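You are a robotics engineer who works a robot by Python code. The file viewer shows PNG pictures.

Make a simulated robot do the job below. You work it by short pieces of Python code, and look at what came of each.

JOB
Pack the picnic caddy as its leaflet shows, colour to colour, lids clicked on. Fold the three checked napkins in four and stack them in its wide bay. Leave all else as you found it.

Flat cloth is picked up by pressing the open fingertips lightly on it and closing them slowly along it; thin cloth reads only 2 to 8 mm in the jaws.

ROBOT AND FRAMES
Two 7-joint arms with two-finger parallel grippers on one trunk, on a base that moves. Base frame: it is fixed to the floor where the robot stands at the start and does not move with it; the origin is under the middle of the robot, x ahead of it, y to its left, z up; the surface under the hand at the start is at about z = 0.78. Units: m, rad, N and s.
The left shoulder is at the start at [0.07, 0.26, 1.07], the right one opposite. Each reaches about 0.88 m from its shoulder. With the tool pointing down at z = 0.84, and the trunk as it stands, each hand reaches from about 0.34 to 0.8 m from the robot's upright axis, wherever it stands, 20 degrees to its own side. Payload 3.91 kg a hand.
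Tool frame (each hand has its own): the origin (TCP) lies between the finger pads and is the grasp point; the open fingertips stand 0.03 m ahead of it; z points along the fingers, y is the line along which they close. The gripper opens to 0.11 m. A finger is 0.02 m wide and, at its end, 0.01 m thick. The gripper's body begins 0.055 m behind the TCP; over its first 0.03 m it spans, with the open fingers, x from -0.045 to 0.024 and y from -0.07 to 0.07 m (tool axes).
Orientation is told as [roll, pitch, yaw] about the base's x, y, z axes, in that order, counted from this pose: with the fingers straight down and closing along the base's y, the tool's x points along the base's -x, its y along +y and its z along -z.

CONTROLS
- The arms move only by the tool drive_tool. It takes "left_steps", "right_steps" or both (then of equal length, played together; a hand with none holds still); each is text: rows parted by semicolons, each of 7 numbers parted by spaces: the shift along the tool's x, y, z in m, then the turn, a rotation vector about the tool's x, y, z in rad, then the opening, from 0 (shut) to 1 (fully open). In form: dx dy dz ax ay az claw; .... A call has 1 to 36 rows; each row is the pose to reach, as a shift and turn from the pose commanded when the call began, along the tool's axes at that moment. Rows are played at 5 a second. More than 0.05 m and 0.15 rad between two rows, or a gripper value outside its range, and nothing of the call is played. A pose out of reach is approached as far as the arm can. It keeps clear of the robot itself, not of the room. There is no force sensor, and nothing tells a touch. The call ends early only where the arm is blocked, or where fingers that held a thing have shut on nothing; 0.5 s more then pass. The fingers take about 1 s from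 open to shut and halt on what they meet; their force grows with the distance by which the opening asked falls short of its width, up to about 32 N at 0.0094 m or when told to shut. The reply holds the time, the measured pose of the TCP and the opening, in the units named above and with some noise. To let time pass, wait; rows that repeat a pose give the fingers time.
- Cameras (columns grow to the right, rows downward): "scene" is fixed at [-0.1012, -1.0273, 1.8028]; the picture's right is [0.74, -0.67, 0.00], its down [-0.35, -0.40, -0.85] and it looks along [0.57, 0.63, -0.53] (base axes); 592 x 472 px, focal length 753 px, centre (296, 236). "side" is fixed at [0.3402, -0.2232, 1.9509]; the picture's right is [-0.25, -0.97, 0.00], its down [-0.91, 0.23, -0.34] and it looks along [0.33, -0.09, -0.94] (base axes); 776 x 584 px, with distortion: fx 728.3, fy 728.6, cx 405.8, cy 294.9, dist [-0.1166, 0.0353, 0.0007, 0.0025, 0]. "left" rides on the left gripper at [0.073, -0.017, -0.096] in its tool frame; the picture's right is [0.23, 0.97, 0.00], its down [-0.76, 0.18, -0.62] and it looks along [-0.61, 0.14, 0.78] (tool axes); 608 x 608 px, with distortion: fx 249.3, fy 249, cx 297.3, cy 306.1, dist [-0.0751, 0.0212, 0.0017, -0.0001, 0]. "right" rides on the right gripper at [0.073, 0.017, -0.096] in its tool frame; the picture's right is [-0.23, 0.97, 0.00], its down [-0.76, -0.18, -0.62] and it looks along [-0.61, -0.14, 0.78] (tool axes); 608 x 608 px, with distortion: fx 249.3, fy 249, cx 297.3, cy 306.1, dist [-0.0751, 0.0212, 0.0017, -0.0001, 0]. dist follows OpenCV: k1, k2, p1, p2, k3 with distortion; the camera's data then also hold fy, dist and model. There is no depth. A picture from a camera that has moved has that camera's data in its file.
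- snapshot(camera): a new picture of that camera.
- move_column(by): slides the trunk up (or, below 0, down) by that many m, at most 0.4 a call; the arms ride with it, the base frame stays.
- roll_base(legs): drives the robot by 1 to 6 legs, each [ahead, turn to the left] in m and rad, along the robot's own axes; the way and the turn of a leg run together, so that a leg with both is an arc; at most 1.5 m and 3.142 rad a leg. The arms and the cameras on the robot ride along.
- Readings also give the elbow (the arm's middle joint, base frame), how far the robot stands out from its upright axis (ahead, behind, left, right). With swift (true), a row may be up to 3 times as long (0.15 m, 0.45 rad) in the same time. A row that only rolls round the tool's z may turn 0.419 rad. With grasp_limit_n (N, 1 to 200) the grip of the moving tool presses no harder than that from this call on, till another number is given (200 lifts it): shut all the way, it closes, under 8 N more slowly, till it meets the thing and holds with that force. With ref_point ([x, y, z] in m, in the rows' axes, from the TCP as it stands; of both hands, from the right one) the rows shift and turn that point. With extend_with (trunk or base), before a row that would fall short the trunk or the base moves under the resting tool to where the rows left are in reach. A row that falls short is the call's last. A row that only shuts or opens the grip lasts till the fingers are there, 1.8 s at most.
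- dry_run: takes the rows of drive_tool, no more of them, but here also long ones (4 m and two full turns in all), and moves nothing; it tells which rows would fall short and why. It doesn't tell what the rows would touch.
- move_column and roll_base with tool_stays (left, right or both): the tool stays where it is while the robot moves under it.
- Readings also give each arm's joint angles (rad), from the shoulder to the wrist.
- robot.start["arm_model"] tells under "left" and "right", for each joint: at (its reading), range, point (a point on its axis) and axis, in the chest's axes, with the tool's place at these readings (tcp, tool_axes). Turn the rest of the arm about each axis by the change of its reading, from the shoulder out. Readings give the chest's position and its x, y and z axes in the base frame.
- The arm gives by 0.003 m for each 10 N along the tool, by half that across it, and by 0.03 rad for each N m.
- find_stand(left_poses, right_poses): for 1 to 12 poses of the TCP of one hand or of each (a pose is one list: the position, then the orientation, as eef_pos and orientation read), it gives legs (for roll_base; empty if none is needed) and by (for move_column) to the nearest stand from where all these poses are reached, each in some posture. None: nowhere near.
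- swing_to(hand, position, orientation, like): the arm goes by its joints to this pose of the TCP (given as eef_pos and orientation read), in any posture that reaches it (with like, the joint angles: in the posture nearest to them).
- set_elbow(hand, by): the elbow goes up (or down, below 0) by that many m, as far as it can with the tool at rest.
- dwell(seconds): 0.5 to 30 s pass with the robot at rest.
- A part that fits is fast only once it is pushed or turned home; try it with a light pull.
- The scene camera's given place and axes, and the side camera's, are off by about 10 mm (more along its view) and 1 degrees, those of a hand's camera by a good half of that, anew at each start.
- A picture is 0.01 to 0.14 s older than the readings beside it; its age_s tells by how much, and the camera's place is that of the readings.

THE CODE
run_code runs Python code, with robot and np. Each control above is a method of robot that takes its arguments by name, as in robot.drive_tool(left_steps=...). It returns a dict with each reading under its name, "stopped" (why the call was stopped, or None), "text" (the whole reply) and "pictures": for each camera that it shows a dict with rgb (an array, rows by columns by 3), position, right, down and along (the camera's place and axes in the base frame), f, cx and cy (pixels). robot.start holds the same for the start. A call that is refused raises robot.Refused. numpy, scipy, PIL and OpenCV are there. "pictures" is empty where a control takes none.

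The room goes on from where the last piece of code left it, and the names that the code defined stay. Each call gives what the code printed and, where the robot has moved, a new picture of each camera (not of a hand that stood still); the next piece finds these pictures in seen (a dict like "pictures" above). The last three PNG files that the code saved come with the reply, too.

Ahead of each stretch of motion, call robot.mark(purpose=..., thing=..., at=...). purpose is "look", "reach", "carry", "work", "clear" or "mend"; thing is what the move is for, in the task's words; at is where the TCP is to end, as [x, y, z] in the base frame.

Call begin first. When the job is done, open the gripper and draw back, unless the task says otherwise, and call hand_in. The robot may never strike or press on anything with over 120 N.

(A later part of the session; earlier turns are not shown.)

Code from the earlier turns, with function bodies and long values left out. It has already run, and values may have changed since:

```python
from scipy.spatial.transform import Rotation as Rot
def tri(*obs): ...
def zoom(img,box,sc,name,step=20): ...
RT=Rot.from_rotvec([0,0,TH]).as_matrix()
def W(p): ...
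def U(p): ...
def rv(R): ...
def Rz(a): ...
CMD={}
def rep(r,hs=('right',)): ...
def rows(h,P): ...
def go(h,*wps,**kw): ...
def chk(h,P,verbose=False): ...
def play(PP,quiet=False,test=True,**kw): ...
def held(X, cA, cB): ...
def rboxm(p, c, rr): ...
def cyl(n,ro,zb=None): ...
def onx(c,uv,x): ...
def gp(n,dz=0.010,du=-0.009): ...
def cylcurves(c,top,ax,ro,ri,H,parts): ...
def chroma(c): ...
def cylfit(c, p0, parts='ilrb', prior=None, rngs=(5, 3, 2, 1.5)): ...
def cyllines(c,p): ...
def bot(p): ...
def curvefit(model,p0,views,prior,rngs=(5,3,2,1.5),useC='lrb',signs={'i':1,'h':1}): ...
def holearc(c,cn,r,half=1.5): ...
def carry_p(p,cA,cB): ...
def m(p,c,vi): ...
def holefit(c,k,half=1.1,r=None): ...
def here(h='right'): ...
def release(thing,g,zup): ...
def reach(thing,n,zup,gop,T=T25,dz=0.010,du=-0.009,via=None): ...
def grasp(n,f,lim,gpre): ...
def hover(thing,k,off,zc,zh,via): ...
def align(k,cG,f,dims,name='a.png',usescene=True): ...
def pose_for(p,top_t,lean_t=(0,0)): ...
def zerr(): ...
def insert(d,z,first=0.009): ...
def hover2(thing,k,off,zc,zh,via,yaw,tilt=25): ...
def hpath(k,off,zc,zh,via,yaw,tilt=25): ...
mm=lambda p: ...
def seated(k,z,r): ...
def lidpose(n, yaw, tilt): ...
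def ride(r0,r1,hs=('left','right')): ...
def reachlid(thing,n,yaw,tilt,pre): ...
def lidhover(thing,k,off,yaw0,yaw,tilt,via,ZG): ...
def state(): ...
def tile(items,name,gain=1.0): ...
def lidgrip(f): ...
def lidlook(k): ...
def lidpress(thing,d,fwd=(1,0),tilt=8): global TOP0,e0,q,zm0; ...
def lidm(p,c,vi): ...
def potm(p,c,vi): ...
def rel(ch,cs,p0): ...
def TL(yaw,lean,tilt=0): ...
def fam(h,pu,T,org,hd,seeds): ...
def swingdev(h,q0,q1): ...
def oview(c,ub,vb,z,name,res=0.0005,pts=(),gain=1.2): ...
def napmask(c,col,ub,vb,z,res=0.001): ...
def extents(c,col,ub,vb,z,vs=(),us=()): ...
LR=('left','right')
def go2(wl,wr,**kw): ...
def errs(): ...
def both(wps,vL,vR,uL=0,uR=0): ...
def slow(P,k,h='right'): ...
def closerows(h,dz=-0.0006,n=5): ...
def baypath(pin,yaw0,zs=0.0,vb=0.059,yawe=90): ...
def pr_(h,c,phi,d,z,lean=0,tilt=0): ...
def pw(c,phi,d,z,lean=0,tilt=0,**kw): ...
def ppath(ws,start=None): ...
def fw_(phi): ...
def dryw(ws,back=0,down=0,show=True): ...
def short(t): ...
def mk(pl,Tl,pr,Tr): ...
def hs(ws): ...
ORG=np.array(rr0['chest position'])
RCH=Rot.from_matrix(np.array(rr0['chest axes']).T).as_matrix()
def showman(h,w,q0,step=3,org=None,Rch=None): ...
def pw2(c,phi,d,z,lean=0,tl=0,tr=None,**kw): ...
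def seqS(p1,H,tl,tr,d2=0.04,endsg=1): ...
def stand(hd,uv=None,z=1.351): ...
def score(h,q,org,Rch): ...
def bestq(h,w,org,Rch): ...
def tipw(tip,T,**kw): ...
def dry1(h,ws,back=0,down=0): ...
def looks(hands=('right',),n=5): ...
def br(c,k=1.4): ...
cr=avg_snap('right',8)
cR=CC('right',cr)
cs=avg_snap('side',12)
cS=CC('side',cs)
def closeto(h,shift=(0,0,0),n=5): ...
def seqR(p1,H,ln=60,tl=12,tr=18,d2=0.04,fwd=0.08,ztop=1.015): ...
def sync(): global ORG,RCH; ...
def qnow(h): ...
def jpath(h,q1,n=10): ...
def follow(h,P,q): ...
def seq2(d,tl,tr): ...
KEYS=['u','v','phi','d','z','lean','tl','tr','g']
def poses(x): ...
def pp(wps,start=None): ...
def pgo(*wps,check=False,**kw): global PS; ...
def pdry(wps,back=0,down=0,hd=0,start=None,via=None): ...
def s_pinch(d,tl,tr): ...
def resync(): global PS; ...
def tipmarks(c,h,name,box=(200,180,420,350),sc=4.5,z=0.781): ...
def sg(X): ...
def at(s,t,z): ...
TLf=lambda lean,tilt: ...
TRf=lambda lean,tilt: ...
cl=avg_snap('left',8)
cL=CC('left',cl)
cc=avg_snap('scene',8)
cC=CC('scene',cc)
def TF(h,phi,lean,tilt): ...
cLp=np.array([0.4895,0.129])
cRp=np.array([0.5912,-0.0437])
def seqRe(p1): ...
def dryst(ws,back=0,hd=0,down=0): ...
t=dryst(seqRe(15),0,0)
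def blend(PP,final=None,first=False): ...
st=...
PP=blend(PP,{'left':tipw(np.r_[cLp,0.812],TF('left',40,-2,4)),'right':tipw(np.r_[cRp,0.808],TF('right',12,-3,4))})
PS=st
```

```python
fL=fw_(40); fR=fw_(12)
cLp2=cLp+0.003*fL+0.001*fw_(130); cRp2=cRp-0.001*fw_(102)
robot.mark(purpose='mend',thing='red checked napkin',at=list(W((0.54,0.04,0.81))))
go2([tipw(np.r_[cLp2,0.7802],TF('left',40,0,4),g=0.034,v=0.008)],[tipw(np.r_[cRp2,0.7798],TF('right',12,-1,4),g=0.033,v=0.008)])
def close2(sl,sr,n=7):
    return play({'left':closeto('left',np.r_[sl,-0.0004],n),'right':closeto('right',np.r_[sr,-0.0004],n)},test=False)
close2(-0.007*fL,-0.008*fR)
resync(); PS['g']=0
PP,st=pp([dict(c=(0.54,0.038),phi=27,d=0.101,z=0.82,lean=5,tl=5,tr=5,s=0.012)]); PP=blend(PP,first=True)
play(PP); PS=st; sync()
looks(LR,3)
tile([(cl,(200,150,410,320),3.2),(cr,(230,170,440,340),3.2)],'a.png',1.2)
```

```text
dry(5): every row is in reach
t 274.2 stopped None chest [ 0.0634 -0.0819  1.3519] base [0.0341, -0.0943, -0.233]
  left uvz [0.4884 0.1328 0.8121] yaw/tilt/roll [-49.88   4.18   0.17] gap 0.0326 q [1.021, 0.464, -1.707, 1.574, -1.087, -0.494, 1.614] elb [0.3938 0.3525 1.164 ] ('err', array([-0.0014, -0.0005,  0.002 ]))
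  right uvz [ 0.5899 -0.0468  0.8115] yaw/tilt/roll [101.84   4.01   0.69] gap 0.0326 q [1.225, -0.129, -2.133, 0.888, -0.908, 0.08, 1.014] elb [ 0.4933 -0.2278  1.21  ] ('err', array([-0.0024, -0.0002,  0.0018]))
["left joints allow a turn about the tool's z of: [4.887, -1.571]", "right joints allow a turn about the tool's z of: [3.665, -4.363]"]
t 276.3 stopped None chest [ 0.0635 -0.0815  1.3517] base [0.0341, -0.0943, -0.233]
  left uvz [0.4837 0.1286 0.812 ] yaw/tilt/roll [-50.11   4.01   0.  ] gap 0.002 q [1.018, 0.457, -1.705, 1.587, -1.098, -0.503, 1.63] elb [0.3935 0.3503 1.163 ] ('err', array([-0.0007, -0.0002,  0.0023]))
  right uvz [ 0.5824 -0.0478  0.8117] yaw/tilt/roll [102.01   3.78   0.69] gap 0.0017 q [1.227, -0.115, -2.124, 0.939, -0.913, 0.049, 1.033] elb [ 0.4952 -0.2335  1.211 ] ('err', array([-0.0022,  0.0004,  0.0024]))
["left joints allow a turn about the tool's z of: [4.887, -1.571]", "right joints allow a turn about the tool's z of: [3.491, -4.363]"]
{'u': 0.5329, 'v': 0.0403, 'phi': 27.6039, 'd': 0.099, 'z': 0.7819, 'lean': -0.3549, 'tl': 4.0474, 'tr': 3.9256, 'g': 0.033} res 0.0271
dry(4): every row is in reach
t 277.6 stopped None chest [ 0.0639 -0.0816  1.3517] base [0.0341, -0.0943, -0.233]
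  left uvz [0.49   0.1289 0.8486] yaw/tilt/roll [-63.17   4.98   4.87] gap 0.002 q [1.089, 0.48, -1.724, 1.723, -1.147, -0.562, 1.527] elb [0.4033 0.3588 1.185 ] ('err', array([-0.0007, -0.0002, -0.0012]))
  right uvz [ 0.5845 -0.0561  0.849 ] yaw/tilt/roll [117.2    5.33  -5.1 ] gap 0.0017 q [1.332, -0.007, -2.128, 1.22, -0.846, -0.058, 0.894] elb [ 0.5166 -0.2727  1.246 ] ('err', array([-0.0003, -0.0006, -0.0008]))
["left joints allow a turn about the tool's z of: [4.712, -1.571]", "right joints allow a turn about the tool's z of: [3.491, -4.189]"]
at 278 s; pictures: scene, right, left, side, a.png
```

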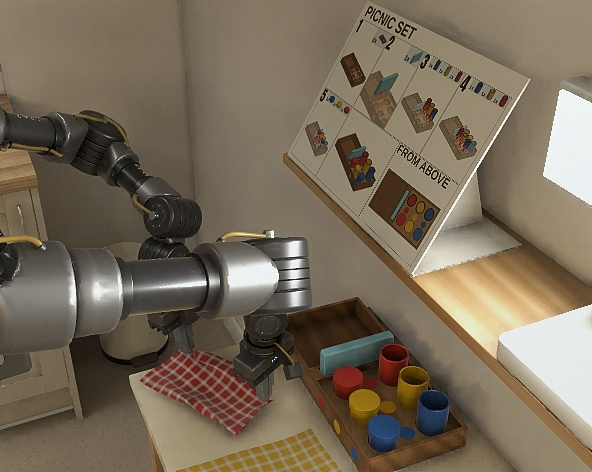

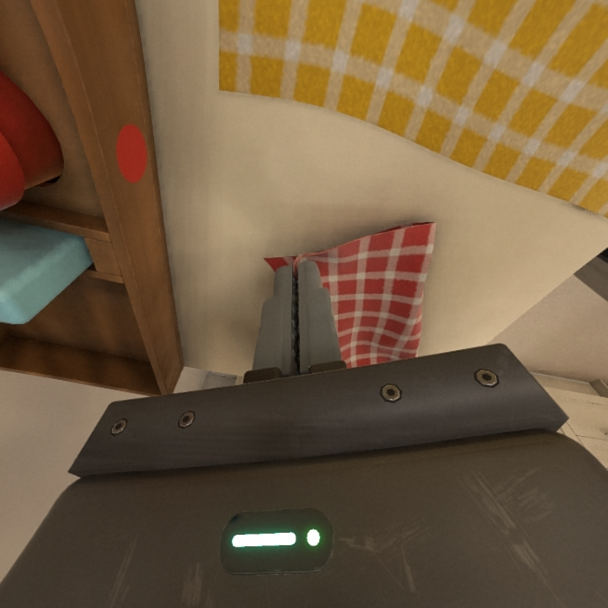

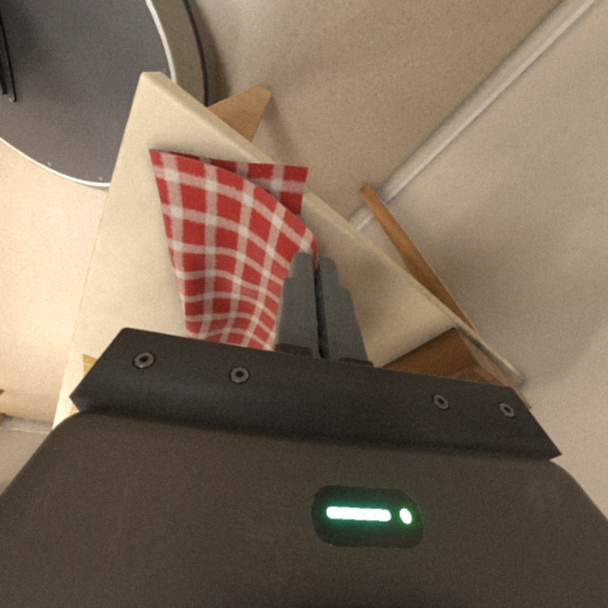

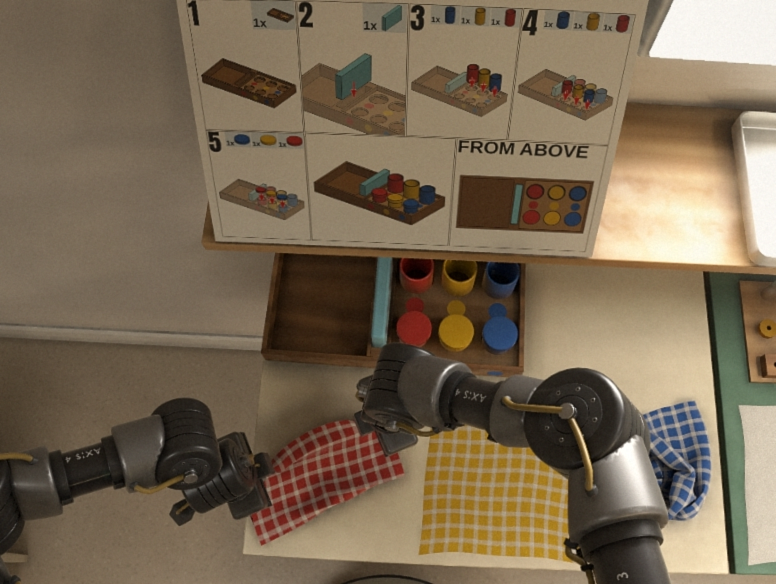

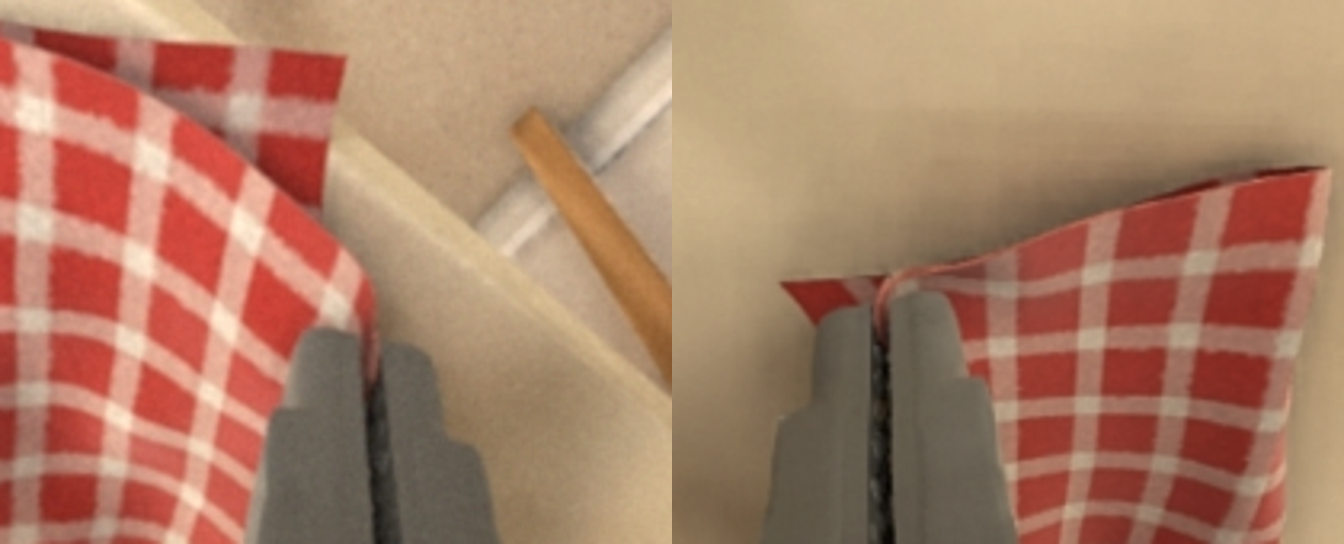

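```python
P1=15; f1=fw_(P1); S=np.array([0.633,0.022])
robot.mark(purpose='mend',thing='red checked napkin',at=list(W(np.r_[S,1.03])))
pgo(dict(c=(0.575,0.028),phi=20,d=0.102,z=0.935,lean=33,s=0.022,r=0.5),dict(c=S,phi=P1,d=0.1035,z=1.02,lean=52,s=0.022),check=True)
looks(LR,3)
zoom(br(cs,1.5),(220,320,420,440),6,'a.png',10)
tile([(cl,(100,80,400,380),2.1),(cr,(240,100,540,400),2.1)],'b.png',1.2)
```

```text
rows 12 bad [] margin 0.07 shelf 0.157 elbow z 1.20
rows 12 bad [] margin 0.44 shelf 0.084 elbow z 1.24
dry(12): every row is in reach
t 281.0 stopped None chest [ 0.0641 -0.0817  1.3503] base [0.0341, -0.0943, -0.233]
  left uvz [0.582  0.1178 1.0372] yaw/tilt/roll [-78.75   2.92  52.2 ] gap 0.0022 q [1.745, -0.038, -2.449, 2.105, -1.37, -0.995, 2.508] elb [0.487  0.1833 1.393 ] ('err', array([-0.0008, -0.0006, -0.0012]))
  right uvz [ 0.6386 -0.0877  1.0373] yaw/tilt/roll [108.72   3.09 -51.91] gap 0.0017 q [1.58, 0.257, -2.082, 1.937, -0.754, -1.04, 1.216] elb [ 0.5353 -0.3698  1.338 ] ('err', array([ 0.0009, -0.0011, -0.0011]))
["left joints allow a turn about the tool's z of: [5.411, -0.524]", "right joints allow a turn about the tool's z of: [4.887, -4.538]"]
at 283 s; pictures: scene, right, left, side, a.png, b.png
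```

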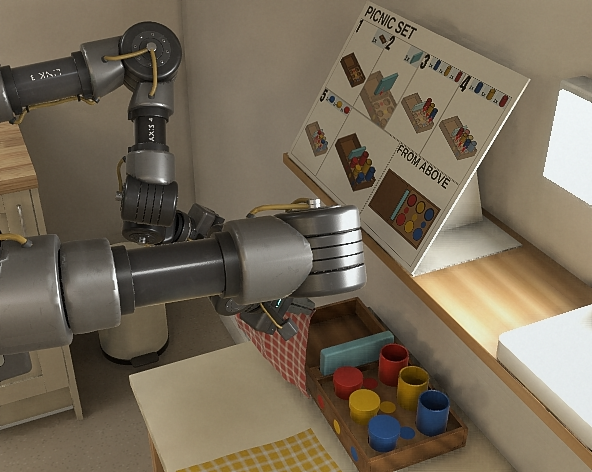

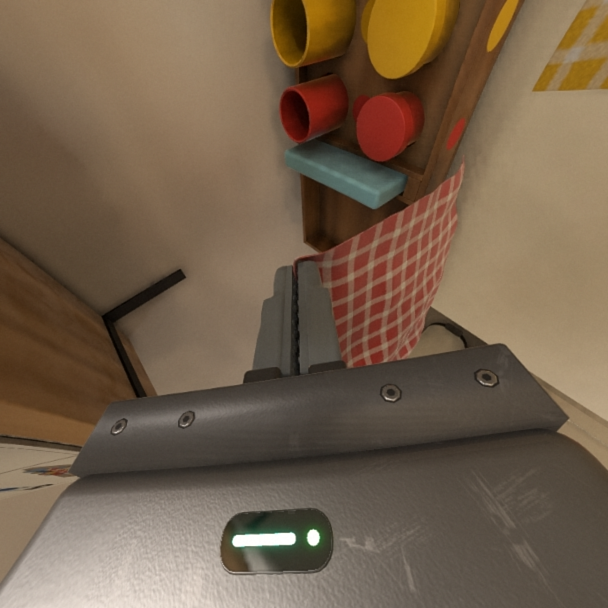

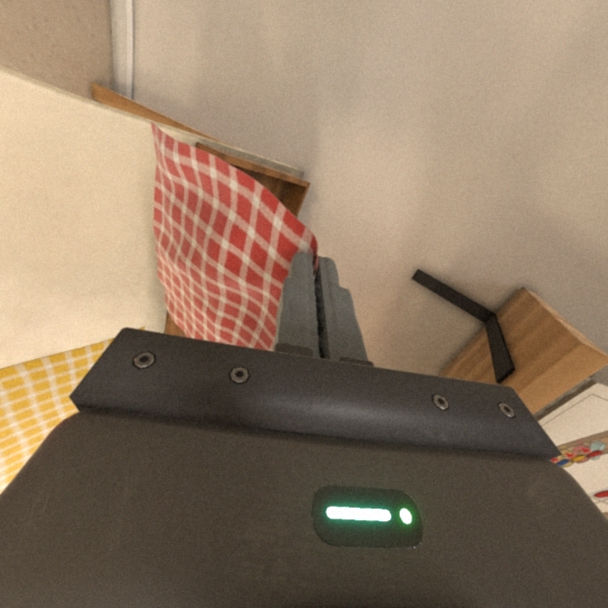

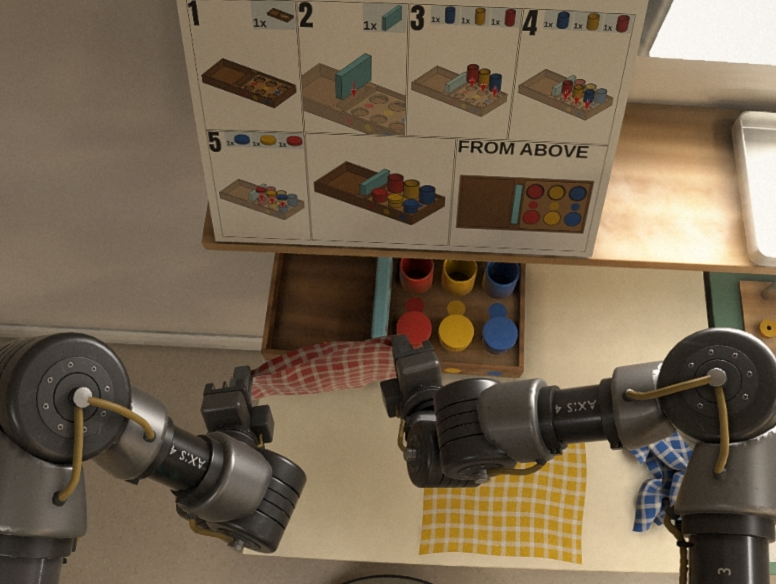

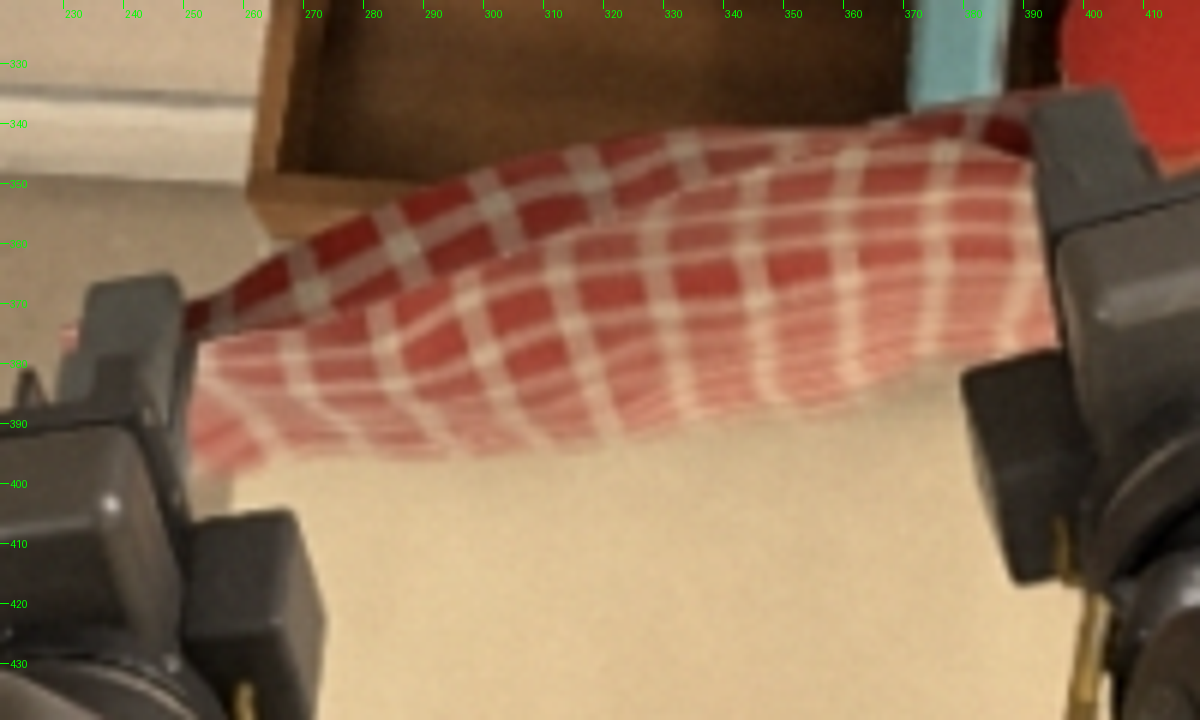

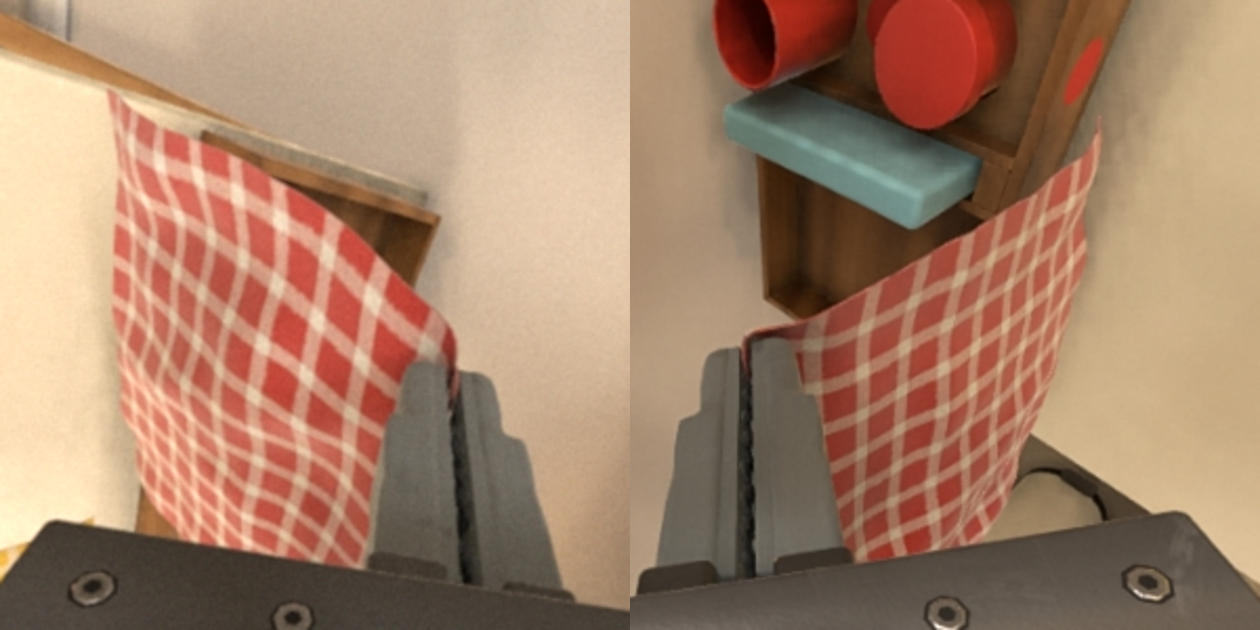

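```python
Kc=np.array([0.452,-0.013])
robot.mark(purpose='work',thing='red checked napkin',at=list(W(np.r_[Kc,0.925])))
pgo(dict(c=S-0.03*f1,d=0.108,z=1.003,lean=46,s=0.010,r=0.4),dict(c=(0.535,0.002),z=0.972,lean=34,s=0.013,r=0.5),dict(c=Kc,z=0.897,lean=15,s=0.014),check=True)
looks(LR,3)
oview(cS,(0.38,0.70),(-0.16,0.2),0.781,'a.png',res=0.00035,gain=1.5)
```

```text
rows 17 bad [] margin 0.08 shelf 0.156 elbow z 1.29
rows 17 bad [] margin 0.37 shelf 0.106 elbow z 1.28
dry(17): every row is in reach
t 286.8 stopped None chest [ 0.0639 -0.081   1.3515] base [0.0341, -0.0943, -0.233]
  left uvz [0.4147 0.0915 0.9245] yaw/tilt/roll [-76.29   4.81  15.3 ] gap 0.002 q [1.454, 0.195, -2.225, 2.222, -1.154, -0.759, 2.149] elb [0.475  0.2668 1.289 ] ('err', array([-0.0012, -0.0003, -0.0014]))
  right uvz [ 0.4733 -0.1216  0.9249] yaw/tilt/roll [106.54   5.1  -14.9 ] gap 0.0017 q [1.421, 0.202, -2.077, 2.035, -1.047, -0.627, 1.56] elb [ 0.5296 -0.3496  1.28  ] ('err', array([ 0.0001,  0.0003, -0.001 ]))
["left joints allow a turn about the tool's z of: [5.061, -0.873]", "right joints allow a turn about the tool's z of: [1.396, -4.712]"]
at 287 s; pictures: scene, right, left, side, a.png
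```

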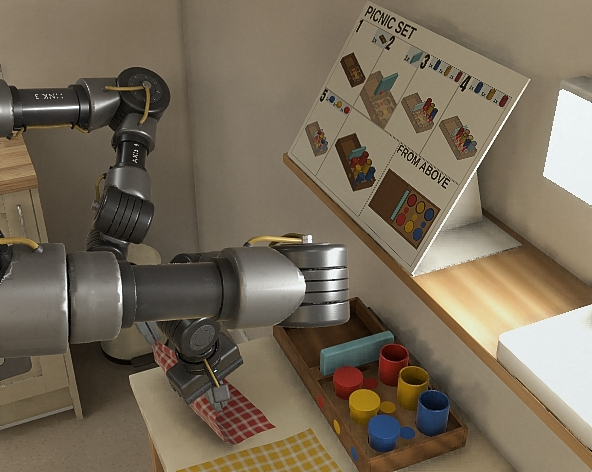

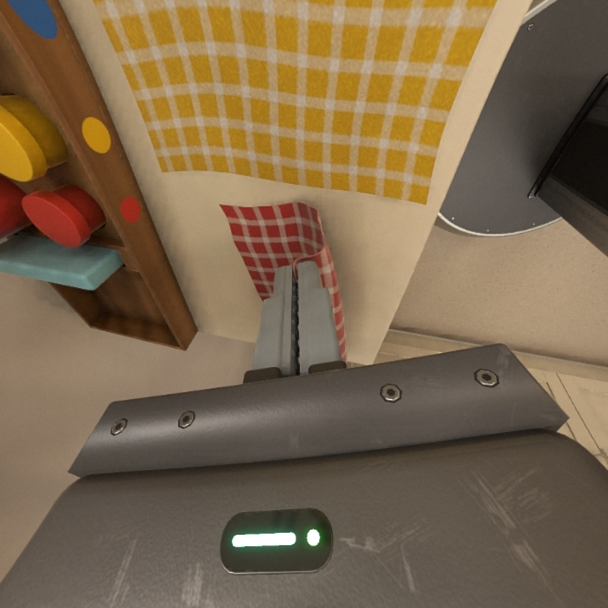

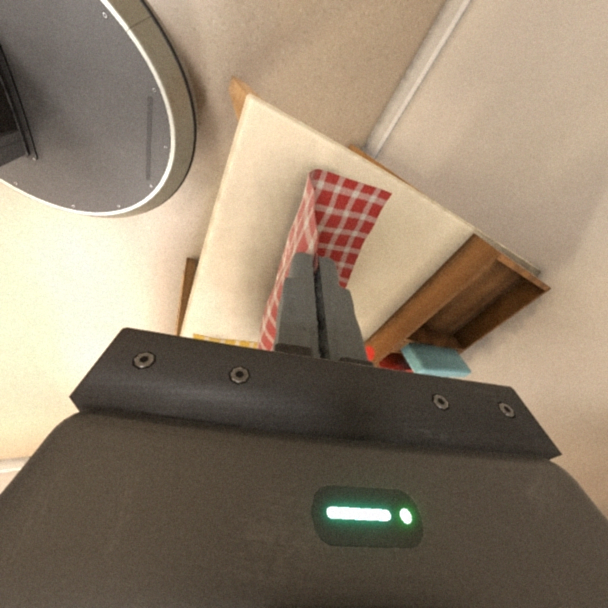

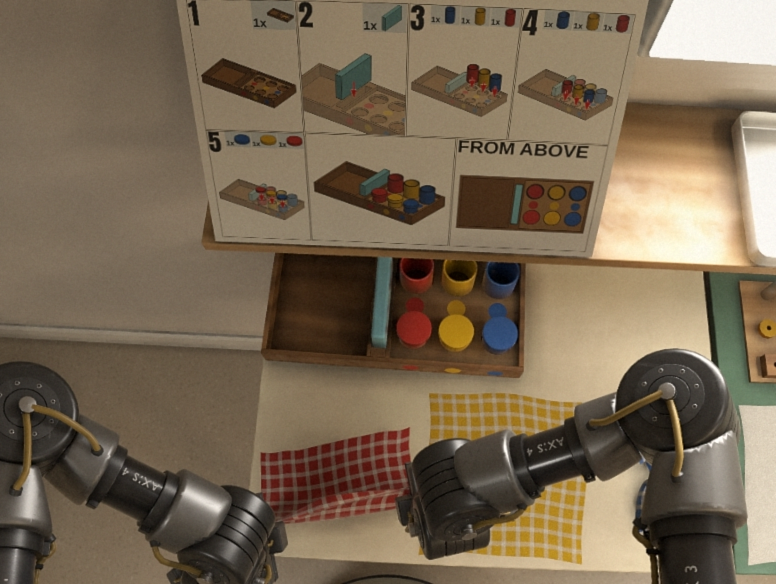

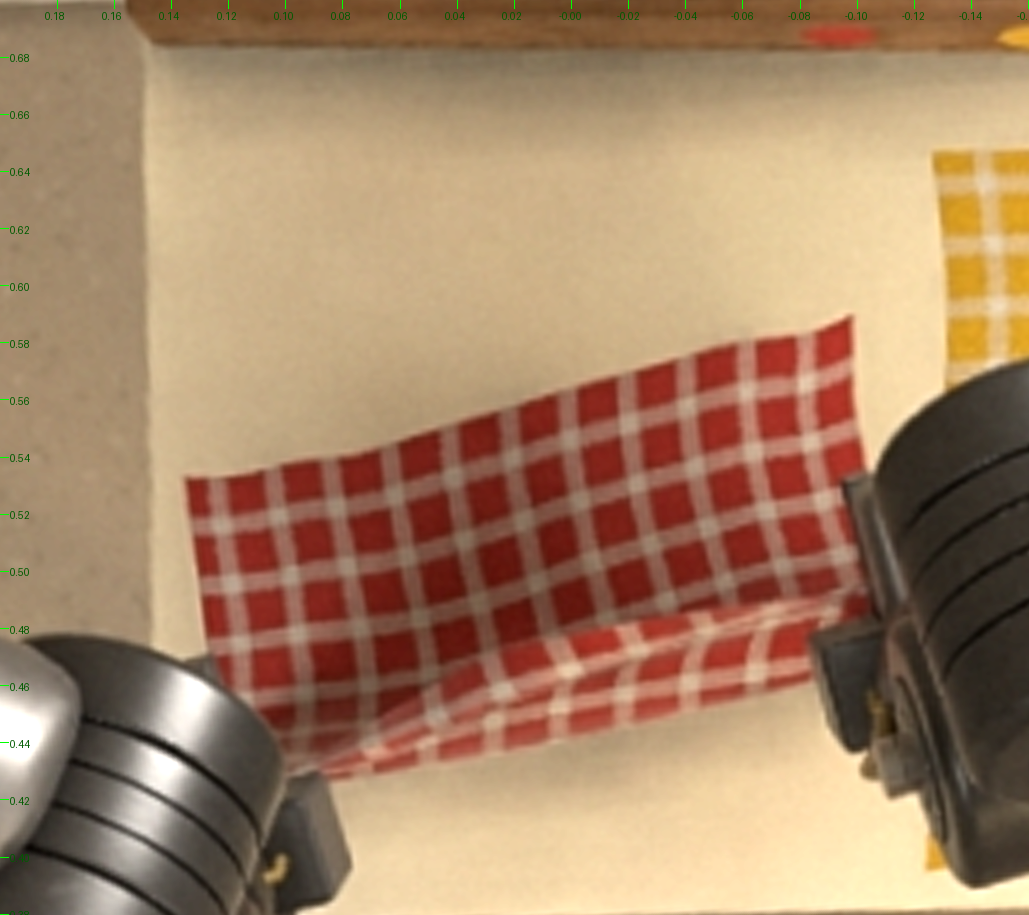

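```python
P1=13.7; f1=fw_(P1); Cf=np.array([0.531,0.0126]); K=Cf-0.095*f1
robot.mark(purpose='work',thing='red checked napkin',at=list(W(np.r_[Cf,0.825])))
pgo(dict(c=K+0.015*f1,phi=14,d=0.109,z=0.875,lean=10,s=0.012,r=0.4),dict(c=K+0.066*f1,phi=P1,d=0.110,z=0.843,lean=2,s=0.014,r=0.5),dict(c=K+0.094*f1,z=0.794,lean=-6,s=0.012),check=True)
looks(LR,3)
oview(cS,(0.38,0.70),(-0.16,0.2),0.785,'a.png',res=0.00035,gain=1.5)
tile([(cl,(170,150,450,370),2.3),(cr,(190,150,470,370),2.3)],'b.png',1.2)
```

```text
rows 12 bad [] margin 0.32 shelf 0.136 elbow z 1.21
rows 12 bad [] margin 0.42 shelf 0.088 elbow z 1.21
dry(12): every row is in reach
t 290.2 stopped None chest [ 0.064  -0.0817  1.3511] base [0.0341, -0.0943, -0.233]
  left uvz [0.5056 0.1214 0.8229] yaw/tilt/roll [-75.66   5.1   -6.02] gap 0.002 q [1.304, 0.328, -2.159, 1.499, -0.82, -0.086, 1.321] elb [0.4482 0.3126 1.238 ] ('err', array([-0.0007, -0.0011, -0.0008]))
  right uvz [ 0.5594 -0.0952  0.8231] yaw/tilt/roll [103.22   5.5    6.07] gap 0.0017 q [1.258, 0.038, -2.077, 1.147, -0.953, 0.054, 1.019] elb [ 0.5106 -0.2895  1.22  ] ('err', array([-0.0003,  0.0011, -0.0006]))
["left joints allow a turn about the tool's z of: [4.538, -1.92]", "right joints allow a turn about the tool's z of: [2.443, -4.363]"]
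at 290 s; pictures: scene, right, left, side, a.png, b.png
```

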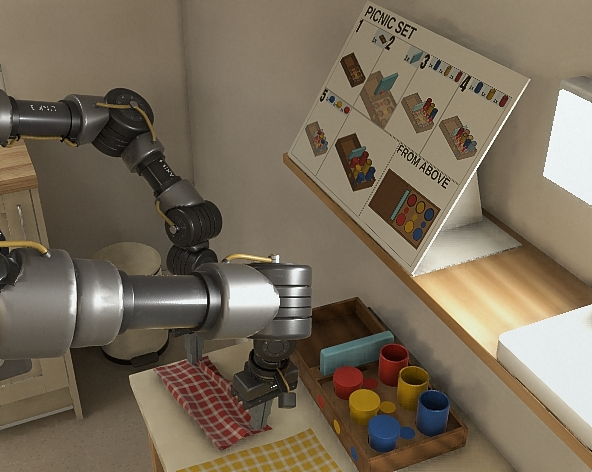

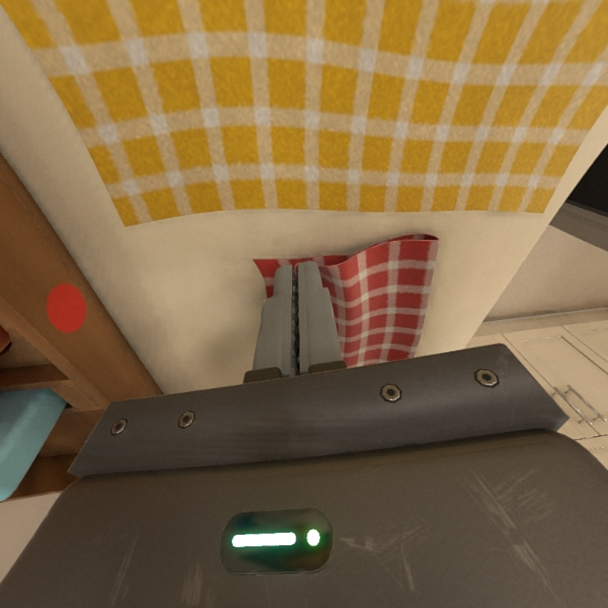

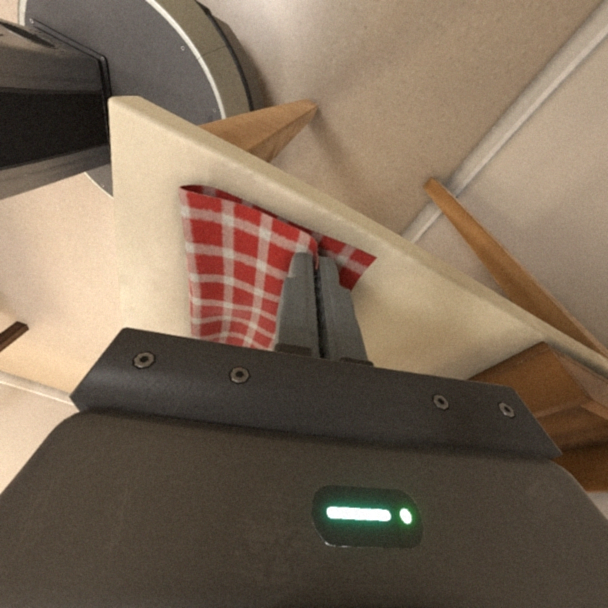

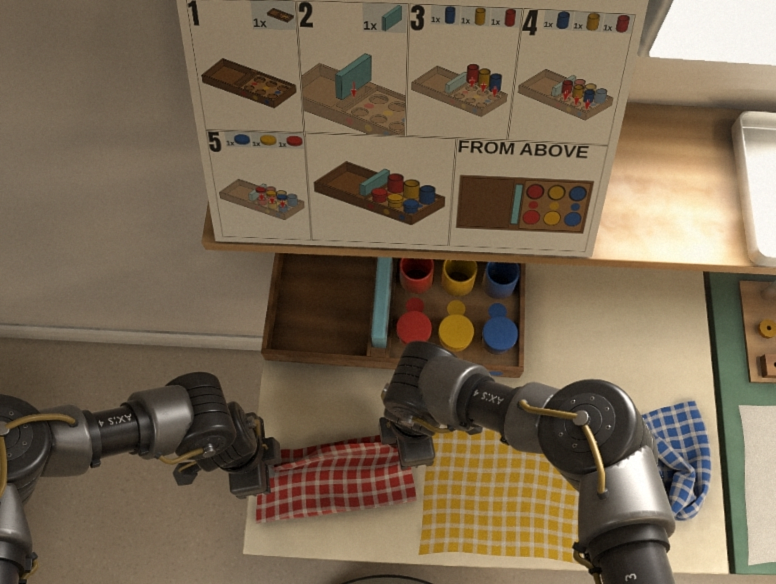

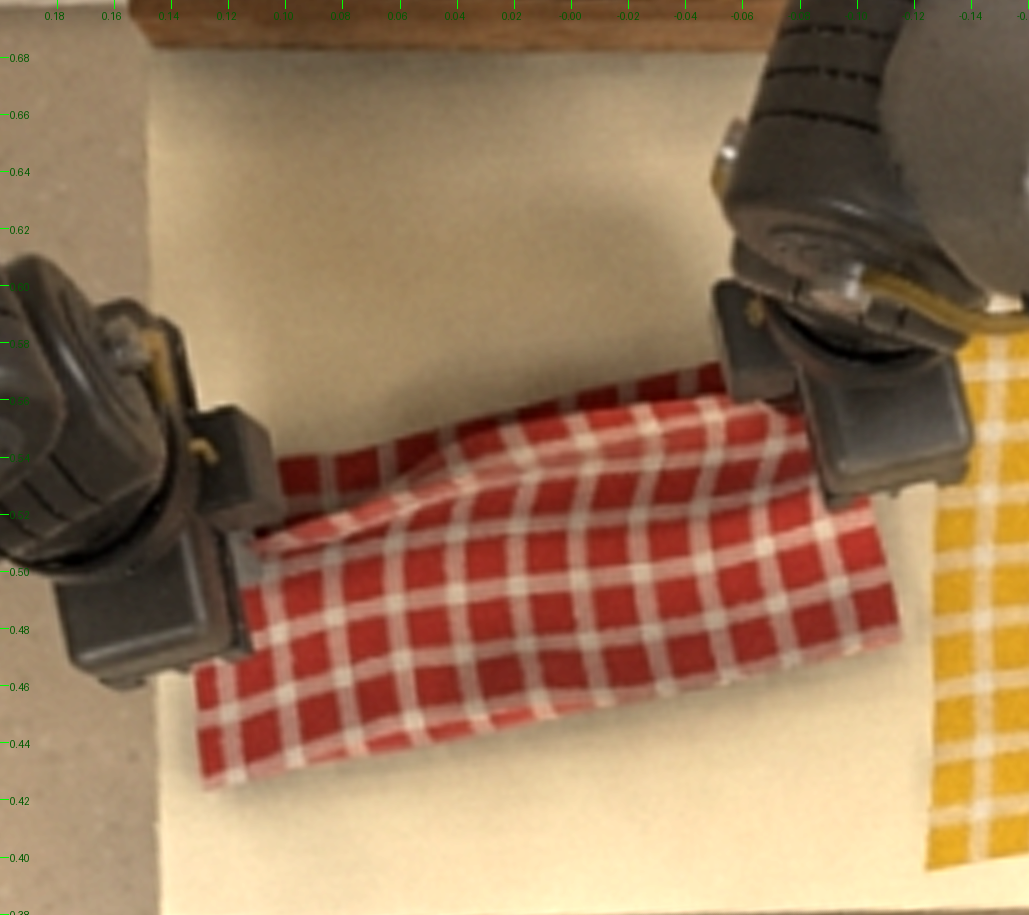

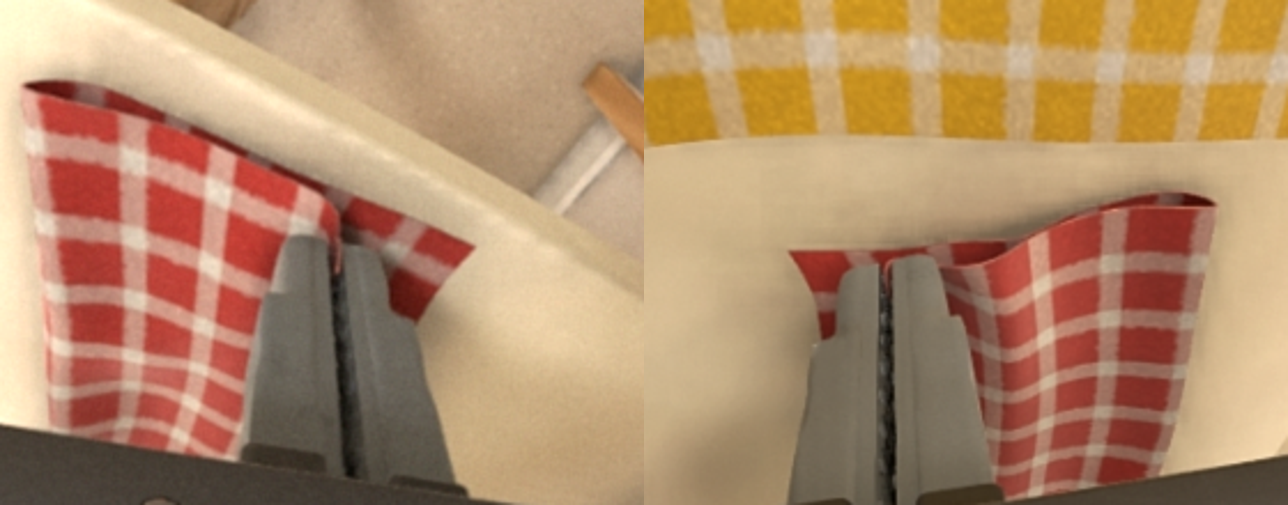

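```python
robot.mark(purpose='clear',thing='red checked napkin',at=list(W(np.r_[Cf,0.865])))
pgo(dict(c=K+0.096*f1,g=0.028,n=3),dict(c=K+0.092*f1,z=0.833,d=0.112,lean=0,tl=8,tr=8,g=0.045,s=0.015))
looks(LR,5)
oview(cS,(0.40,0.62),(-0.13,0.16),0.784,'a.png',res=0.00025,gain=1.5)
zoom(br(cc,1.5),(145,355,285,455),8,'b.png',10)
```

```text
dry(7): every row is in reach
t 293.2 stopped None chest [ 0.0639 -0.0815  1.3506] base [0.0341, -0.0943, -0.233]
  left uvz [0.4997 0.1247 0.8611] yaw/tilt/roll [-76.4    8.08   0.17] gap 0.0451 q [1.375, 0.415, -2.155, 1.724, -0.789, -0.251, 1.382] elb [0.4431 0.3436 1.265 ] ('err', array([-0.0009, -0.0001, -0.0016]))
  right uvz [ 0.5559 -0.102   0.8614] yaw/tilt/roll [103.62   8.19   0.4 ] gap 0.0454 q [1.33, 0.159, -2.039, 1.422, -0.909, -0.094, 1.114] elb [ 0.5223 -0.3341  1.247 ] ('err', array([ 0.0003, -0.001 , -0.0013]))
["left joints allow a turn about the tool's z of: [4.538, -1.745]", "right joints allow a turn about the tool's z of: [2.094, -4.363]"]
at 293 s; pictures: scene, right, left, side, a.png, b.png
```

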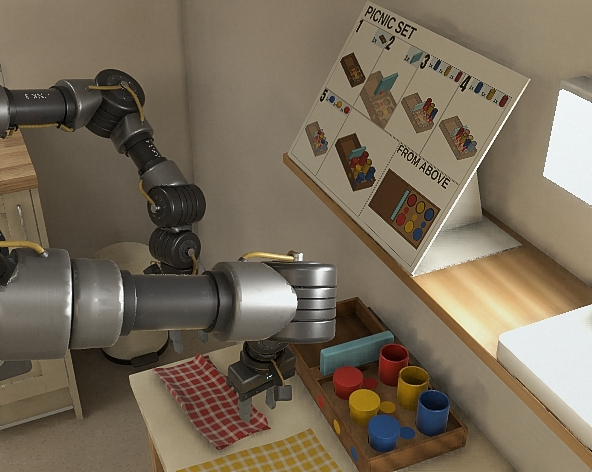

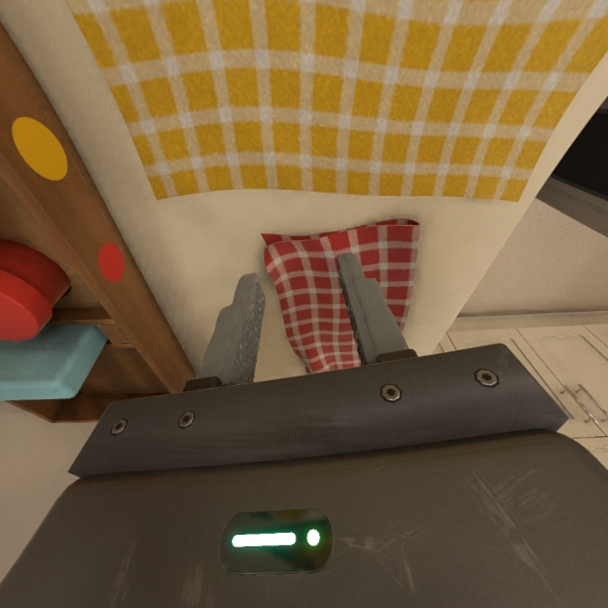

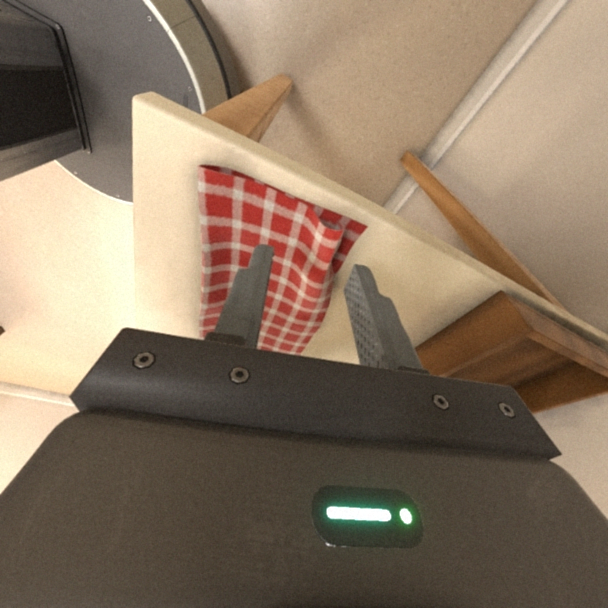

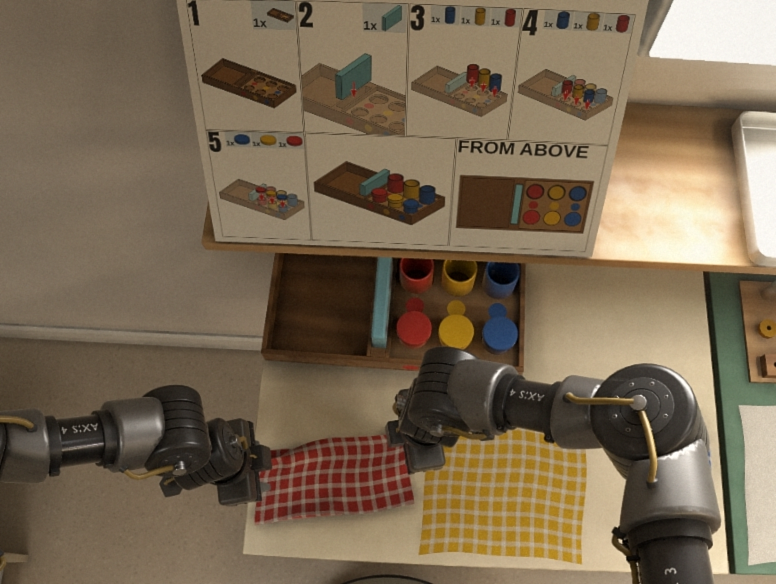

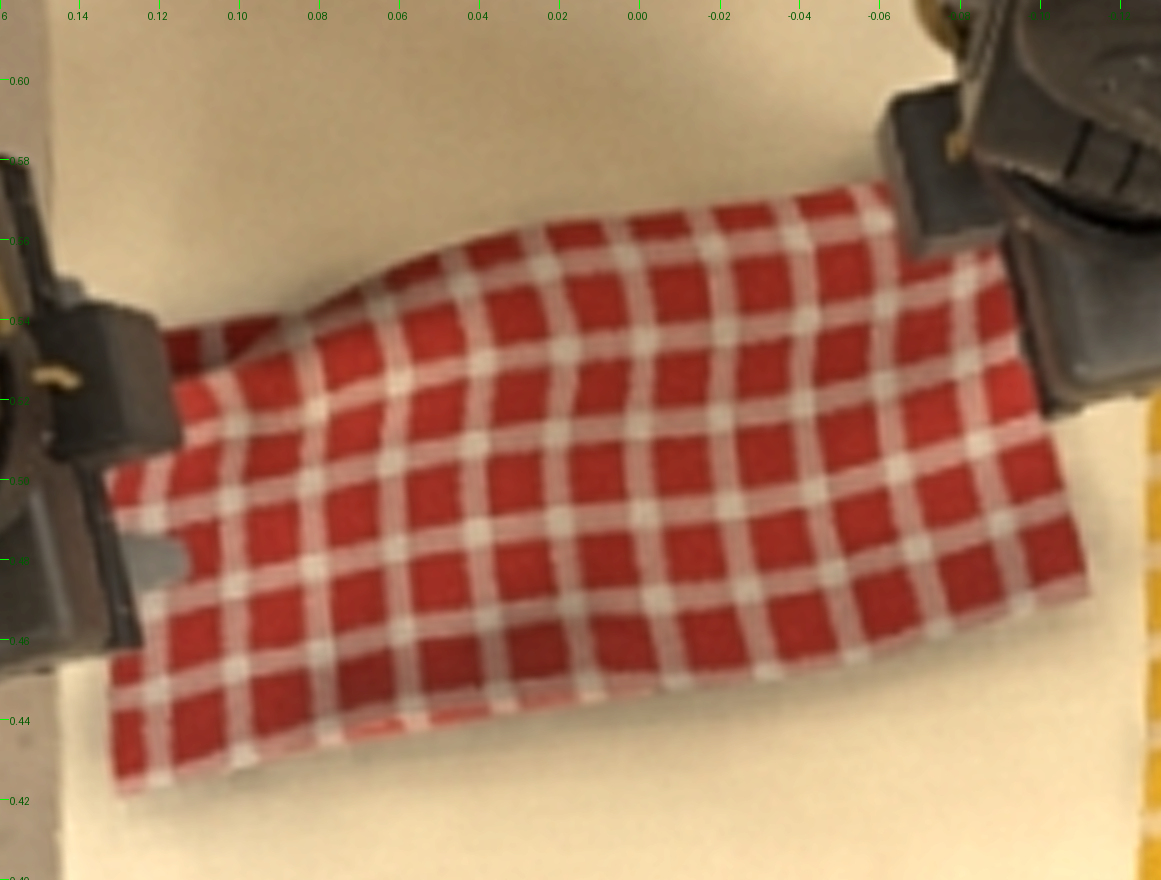

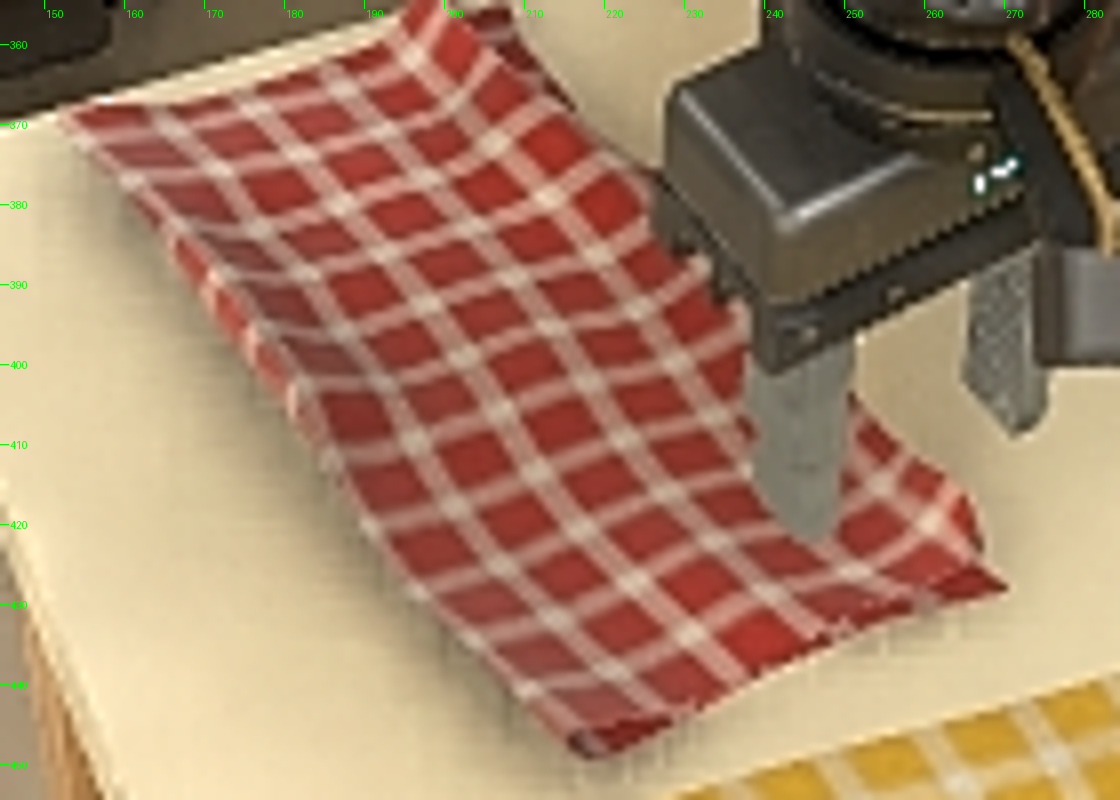

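```python
for P2 in (-80,-76):
  for tr in (6,10):
    g2=fw_(P2+90)
    wps=[dict(c=(0.52,0.014),phi=-30,d=0.075,z=0.835,tl=11,tr=9,g=0.052,r=0.5),dict(c=(0.51,0.015),phi=P2,d=0.037,z=0.806,tl=15,tr=tr+3,s=0.02),dict(z=0.782),dict(c=(0.499,0.014),d=0.047,tr=tr,z=0.786),dict(c=(0.51,0.016),d=0.037,z=0.80,tr=tr+3),
         dict(c=(0.53,0.025),phi=P2+14,z=0.85,lean=3,r=0.5),dict(c=(0.575,0.045),phi=-25,z=0.905,lean=18,r=0.5),dict(c=(0.61,0.06),phi=0,z=0.92,lean=30)]
    print(P2,tr,pdry(wps))
```

```text
-80 6 (36/42) OK
-80 10 (36/42) OK
-76 6 (36/42) OK
-76 10 (36/42) OK
at 293 s; pictures: scene, side
```

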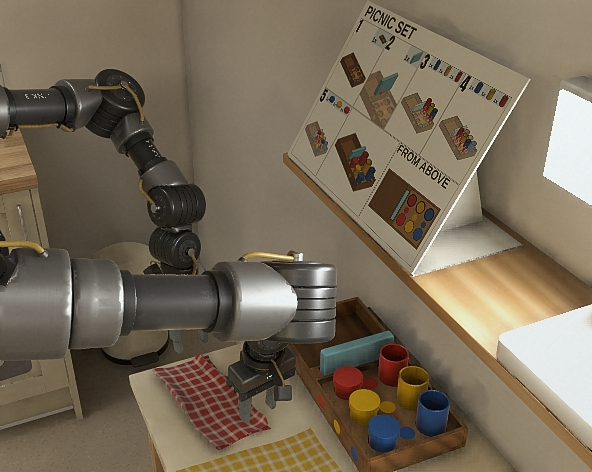

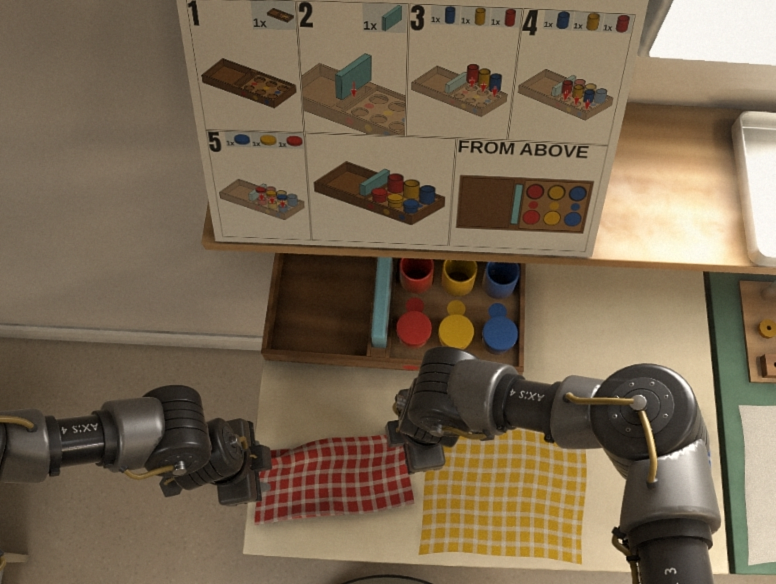

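```python
P2=-81; g2=fw_(P2+90); f2=fw_(P2); O=np.array([0.447,0.008])
def ml(t,z,s=0): return np.r_[O+t*g2+s*f2,z]
robot.mark(purpose='reach',thing='red checked napkin',at=list(W(ml(0.08,0.83))))
pgo(dict(c=(0.525,0.016),phi=-30,d=0.078,z=0.833,tl=11,tr=9,g=0.054,r=0.5),dict(c=ml(0.0805,0,-0.002)[:2],phi=P2,d=0.0405,z=0.808,tl=16,tr=8,s=0.02),check=True)
robot.mark(purpose='work',thing='red checked napkin',at=list(W(ml(0.02,0.81))))
Tr=TF('right',P2,0,8)
go('right',tipw(ml(0.040,0.7815,-0.002),Tr,v=0.008),tipw(ml(0.019,0.7815,-0.002),Tr,v=0.006))
looks(LR,3)
tile([(cl,(130,130,490,370),1.9),(cr,(130,130,490,370),1.9)],'a.png',1.2)
oview(cL,(0.48,0.60),(-0.08,0.12),0.781,'b.png',res=0.0002,gain=1.1)
```

```text
rows 17 bad [] margin 0.27 shelf 0.055 elbow z 1.22
rows 17 bad [] margin 0.15 shelf 0.095 elbow z 1.15
dry(17): every row is in reach
t 297.1 stopped None chest [ 0.064  -0.0819  1.3512] base [0.0341, -0.0943, -0.233]
  left uvz [0.5746 0.0301 0.8359] yaw/tilt/roll [-170.95   15.99   -0.17] gap 0.0541 q [1.279, -0.14, -2.25, 0.761, -1.04, 0.469, -0.471] elb [0.4658 0.1393 1.226 ] ('err', array([ 0.0003, -0.0001, -0.0009]))
  right uvz [0.482  0.0148 0.8366] yaw/tilt/roll [8.79 7.91 0.23] gap 0.0544 q [1.059, -0.152, -1.768, 1.246, -1.251, -0.572, 2.873] elb [ 0.467  -0.2186  1.165 ] ('err', array([-0.    , -0.0008, -0.0011]))
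["left joints allow a turn about the tool's z of: [2.793, -4.189]", "right joints allow a turn about the tool's z of: [0.349, -6.283]"]
dry(8): every row is in reach
t 299.3 stopped None chest [ 0.0636 -0.0815  1.351 ] base [0.0341, -0.0943, -0.233]
  right uvz [0.462  0.0129 0.8124] yaw/tilt/roll [9.14 8.19 0.  ] gap 0.0542 q [0.977, -0.145, -1.745, 1.234, -1.234, -0.661, 2.829] elb [ 0.4512 -0.2218  1.14  ] ('err', array([0.0007, 0.0006, 0.0012]))
["right joints allow a turn about the tool's z of: [0.873, -6.283]"]
at 299 s; pictures: scene, right, left, side, a.png, b.png
```

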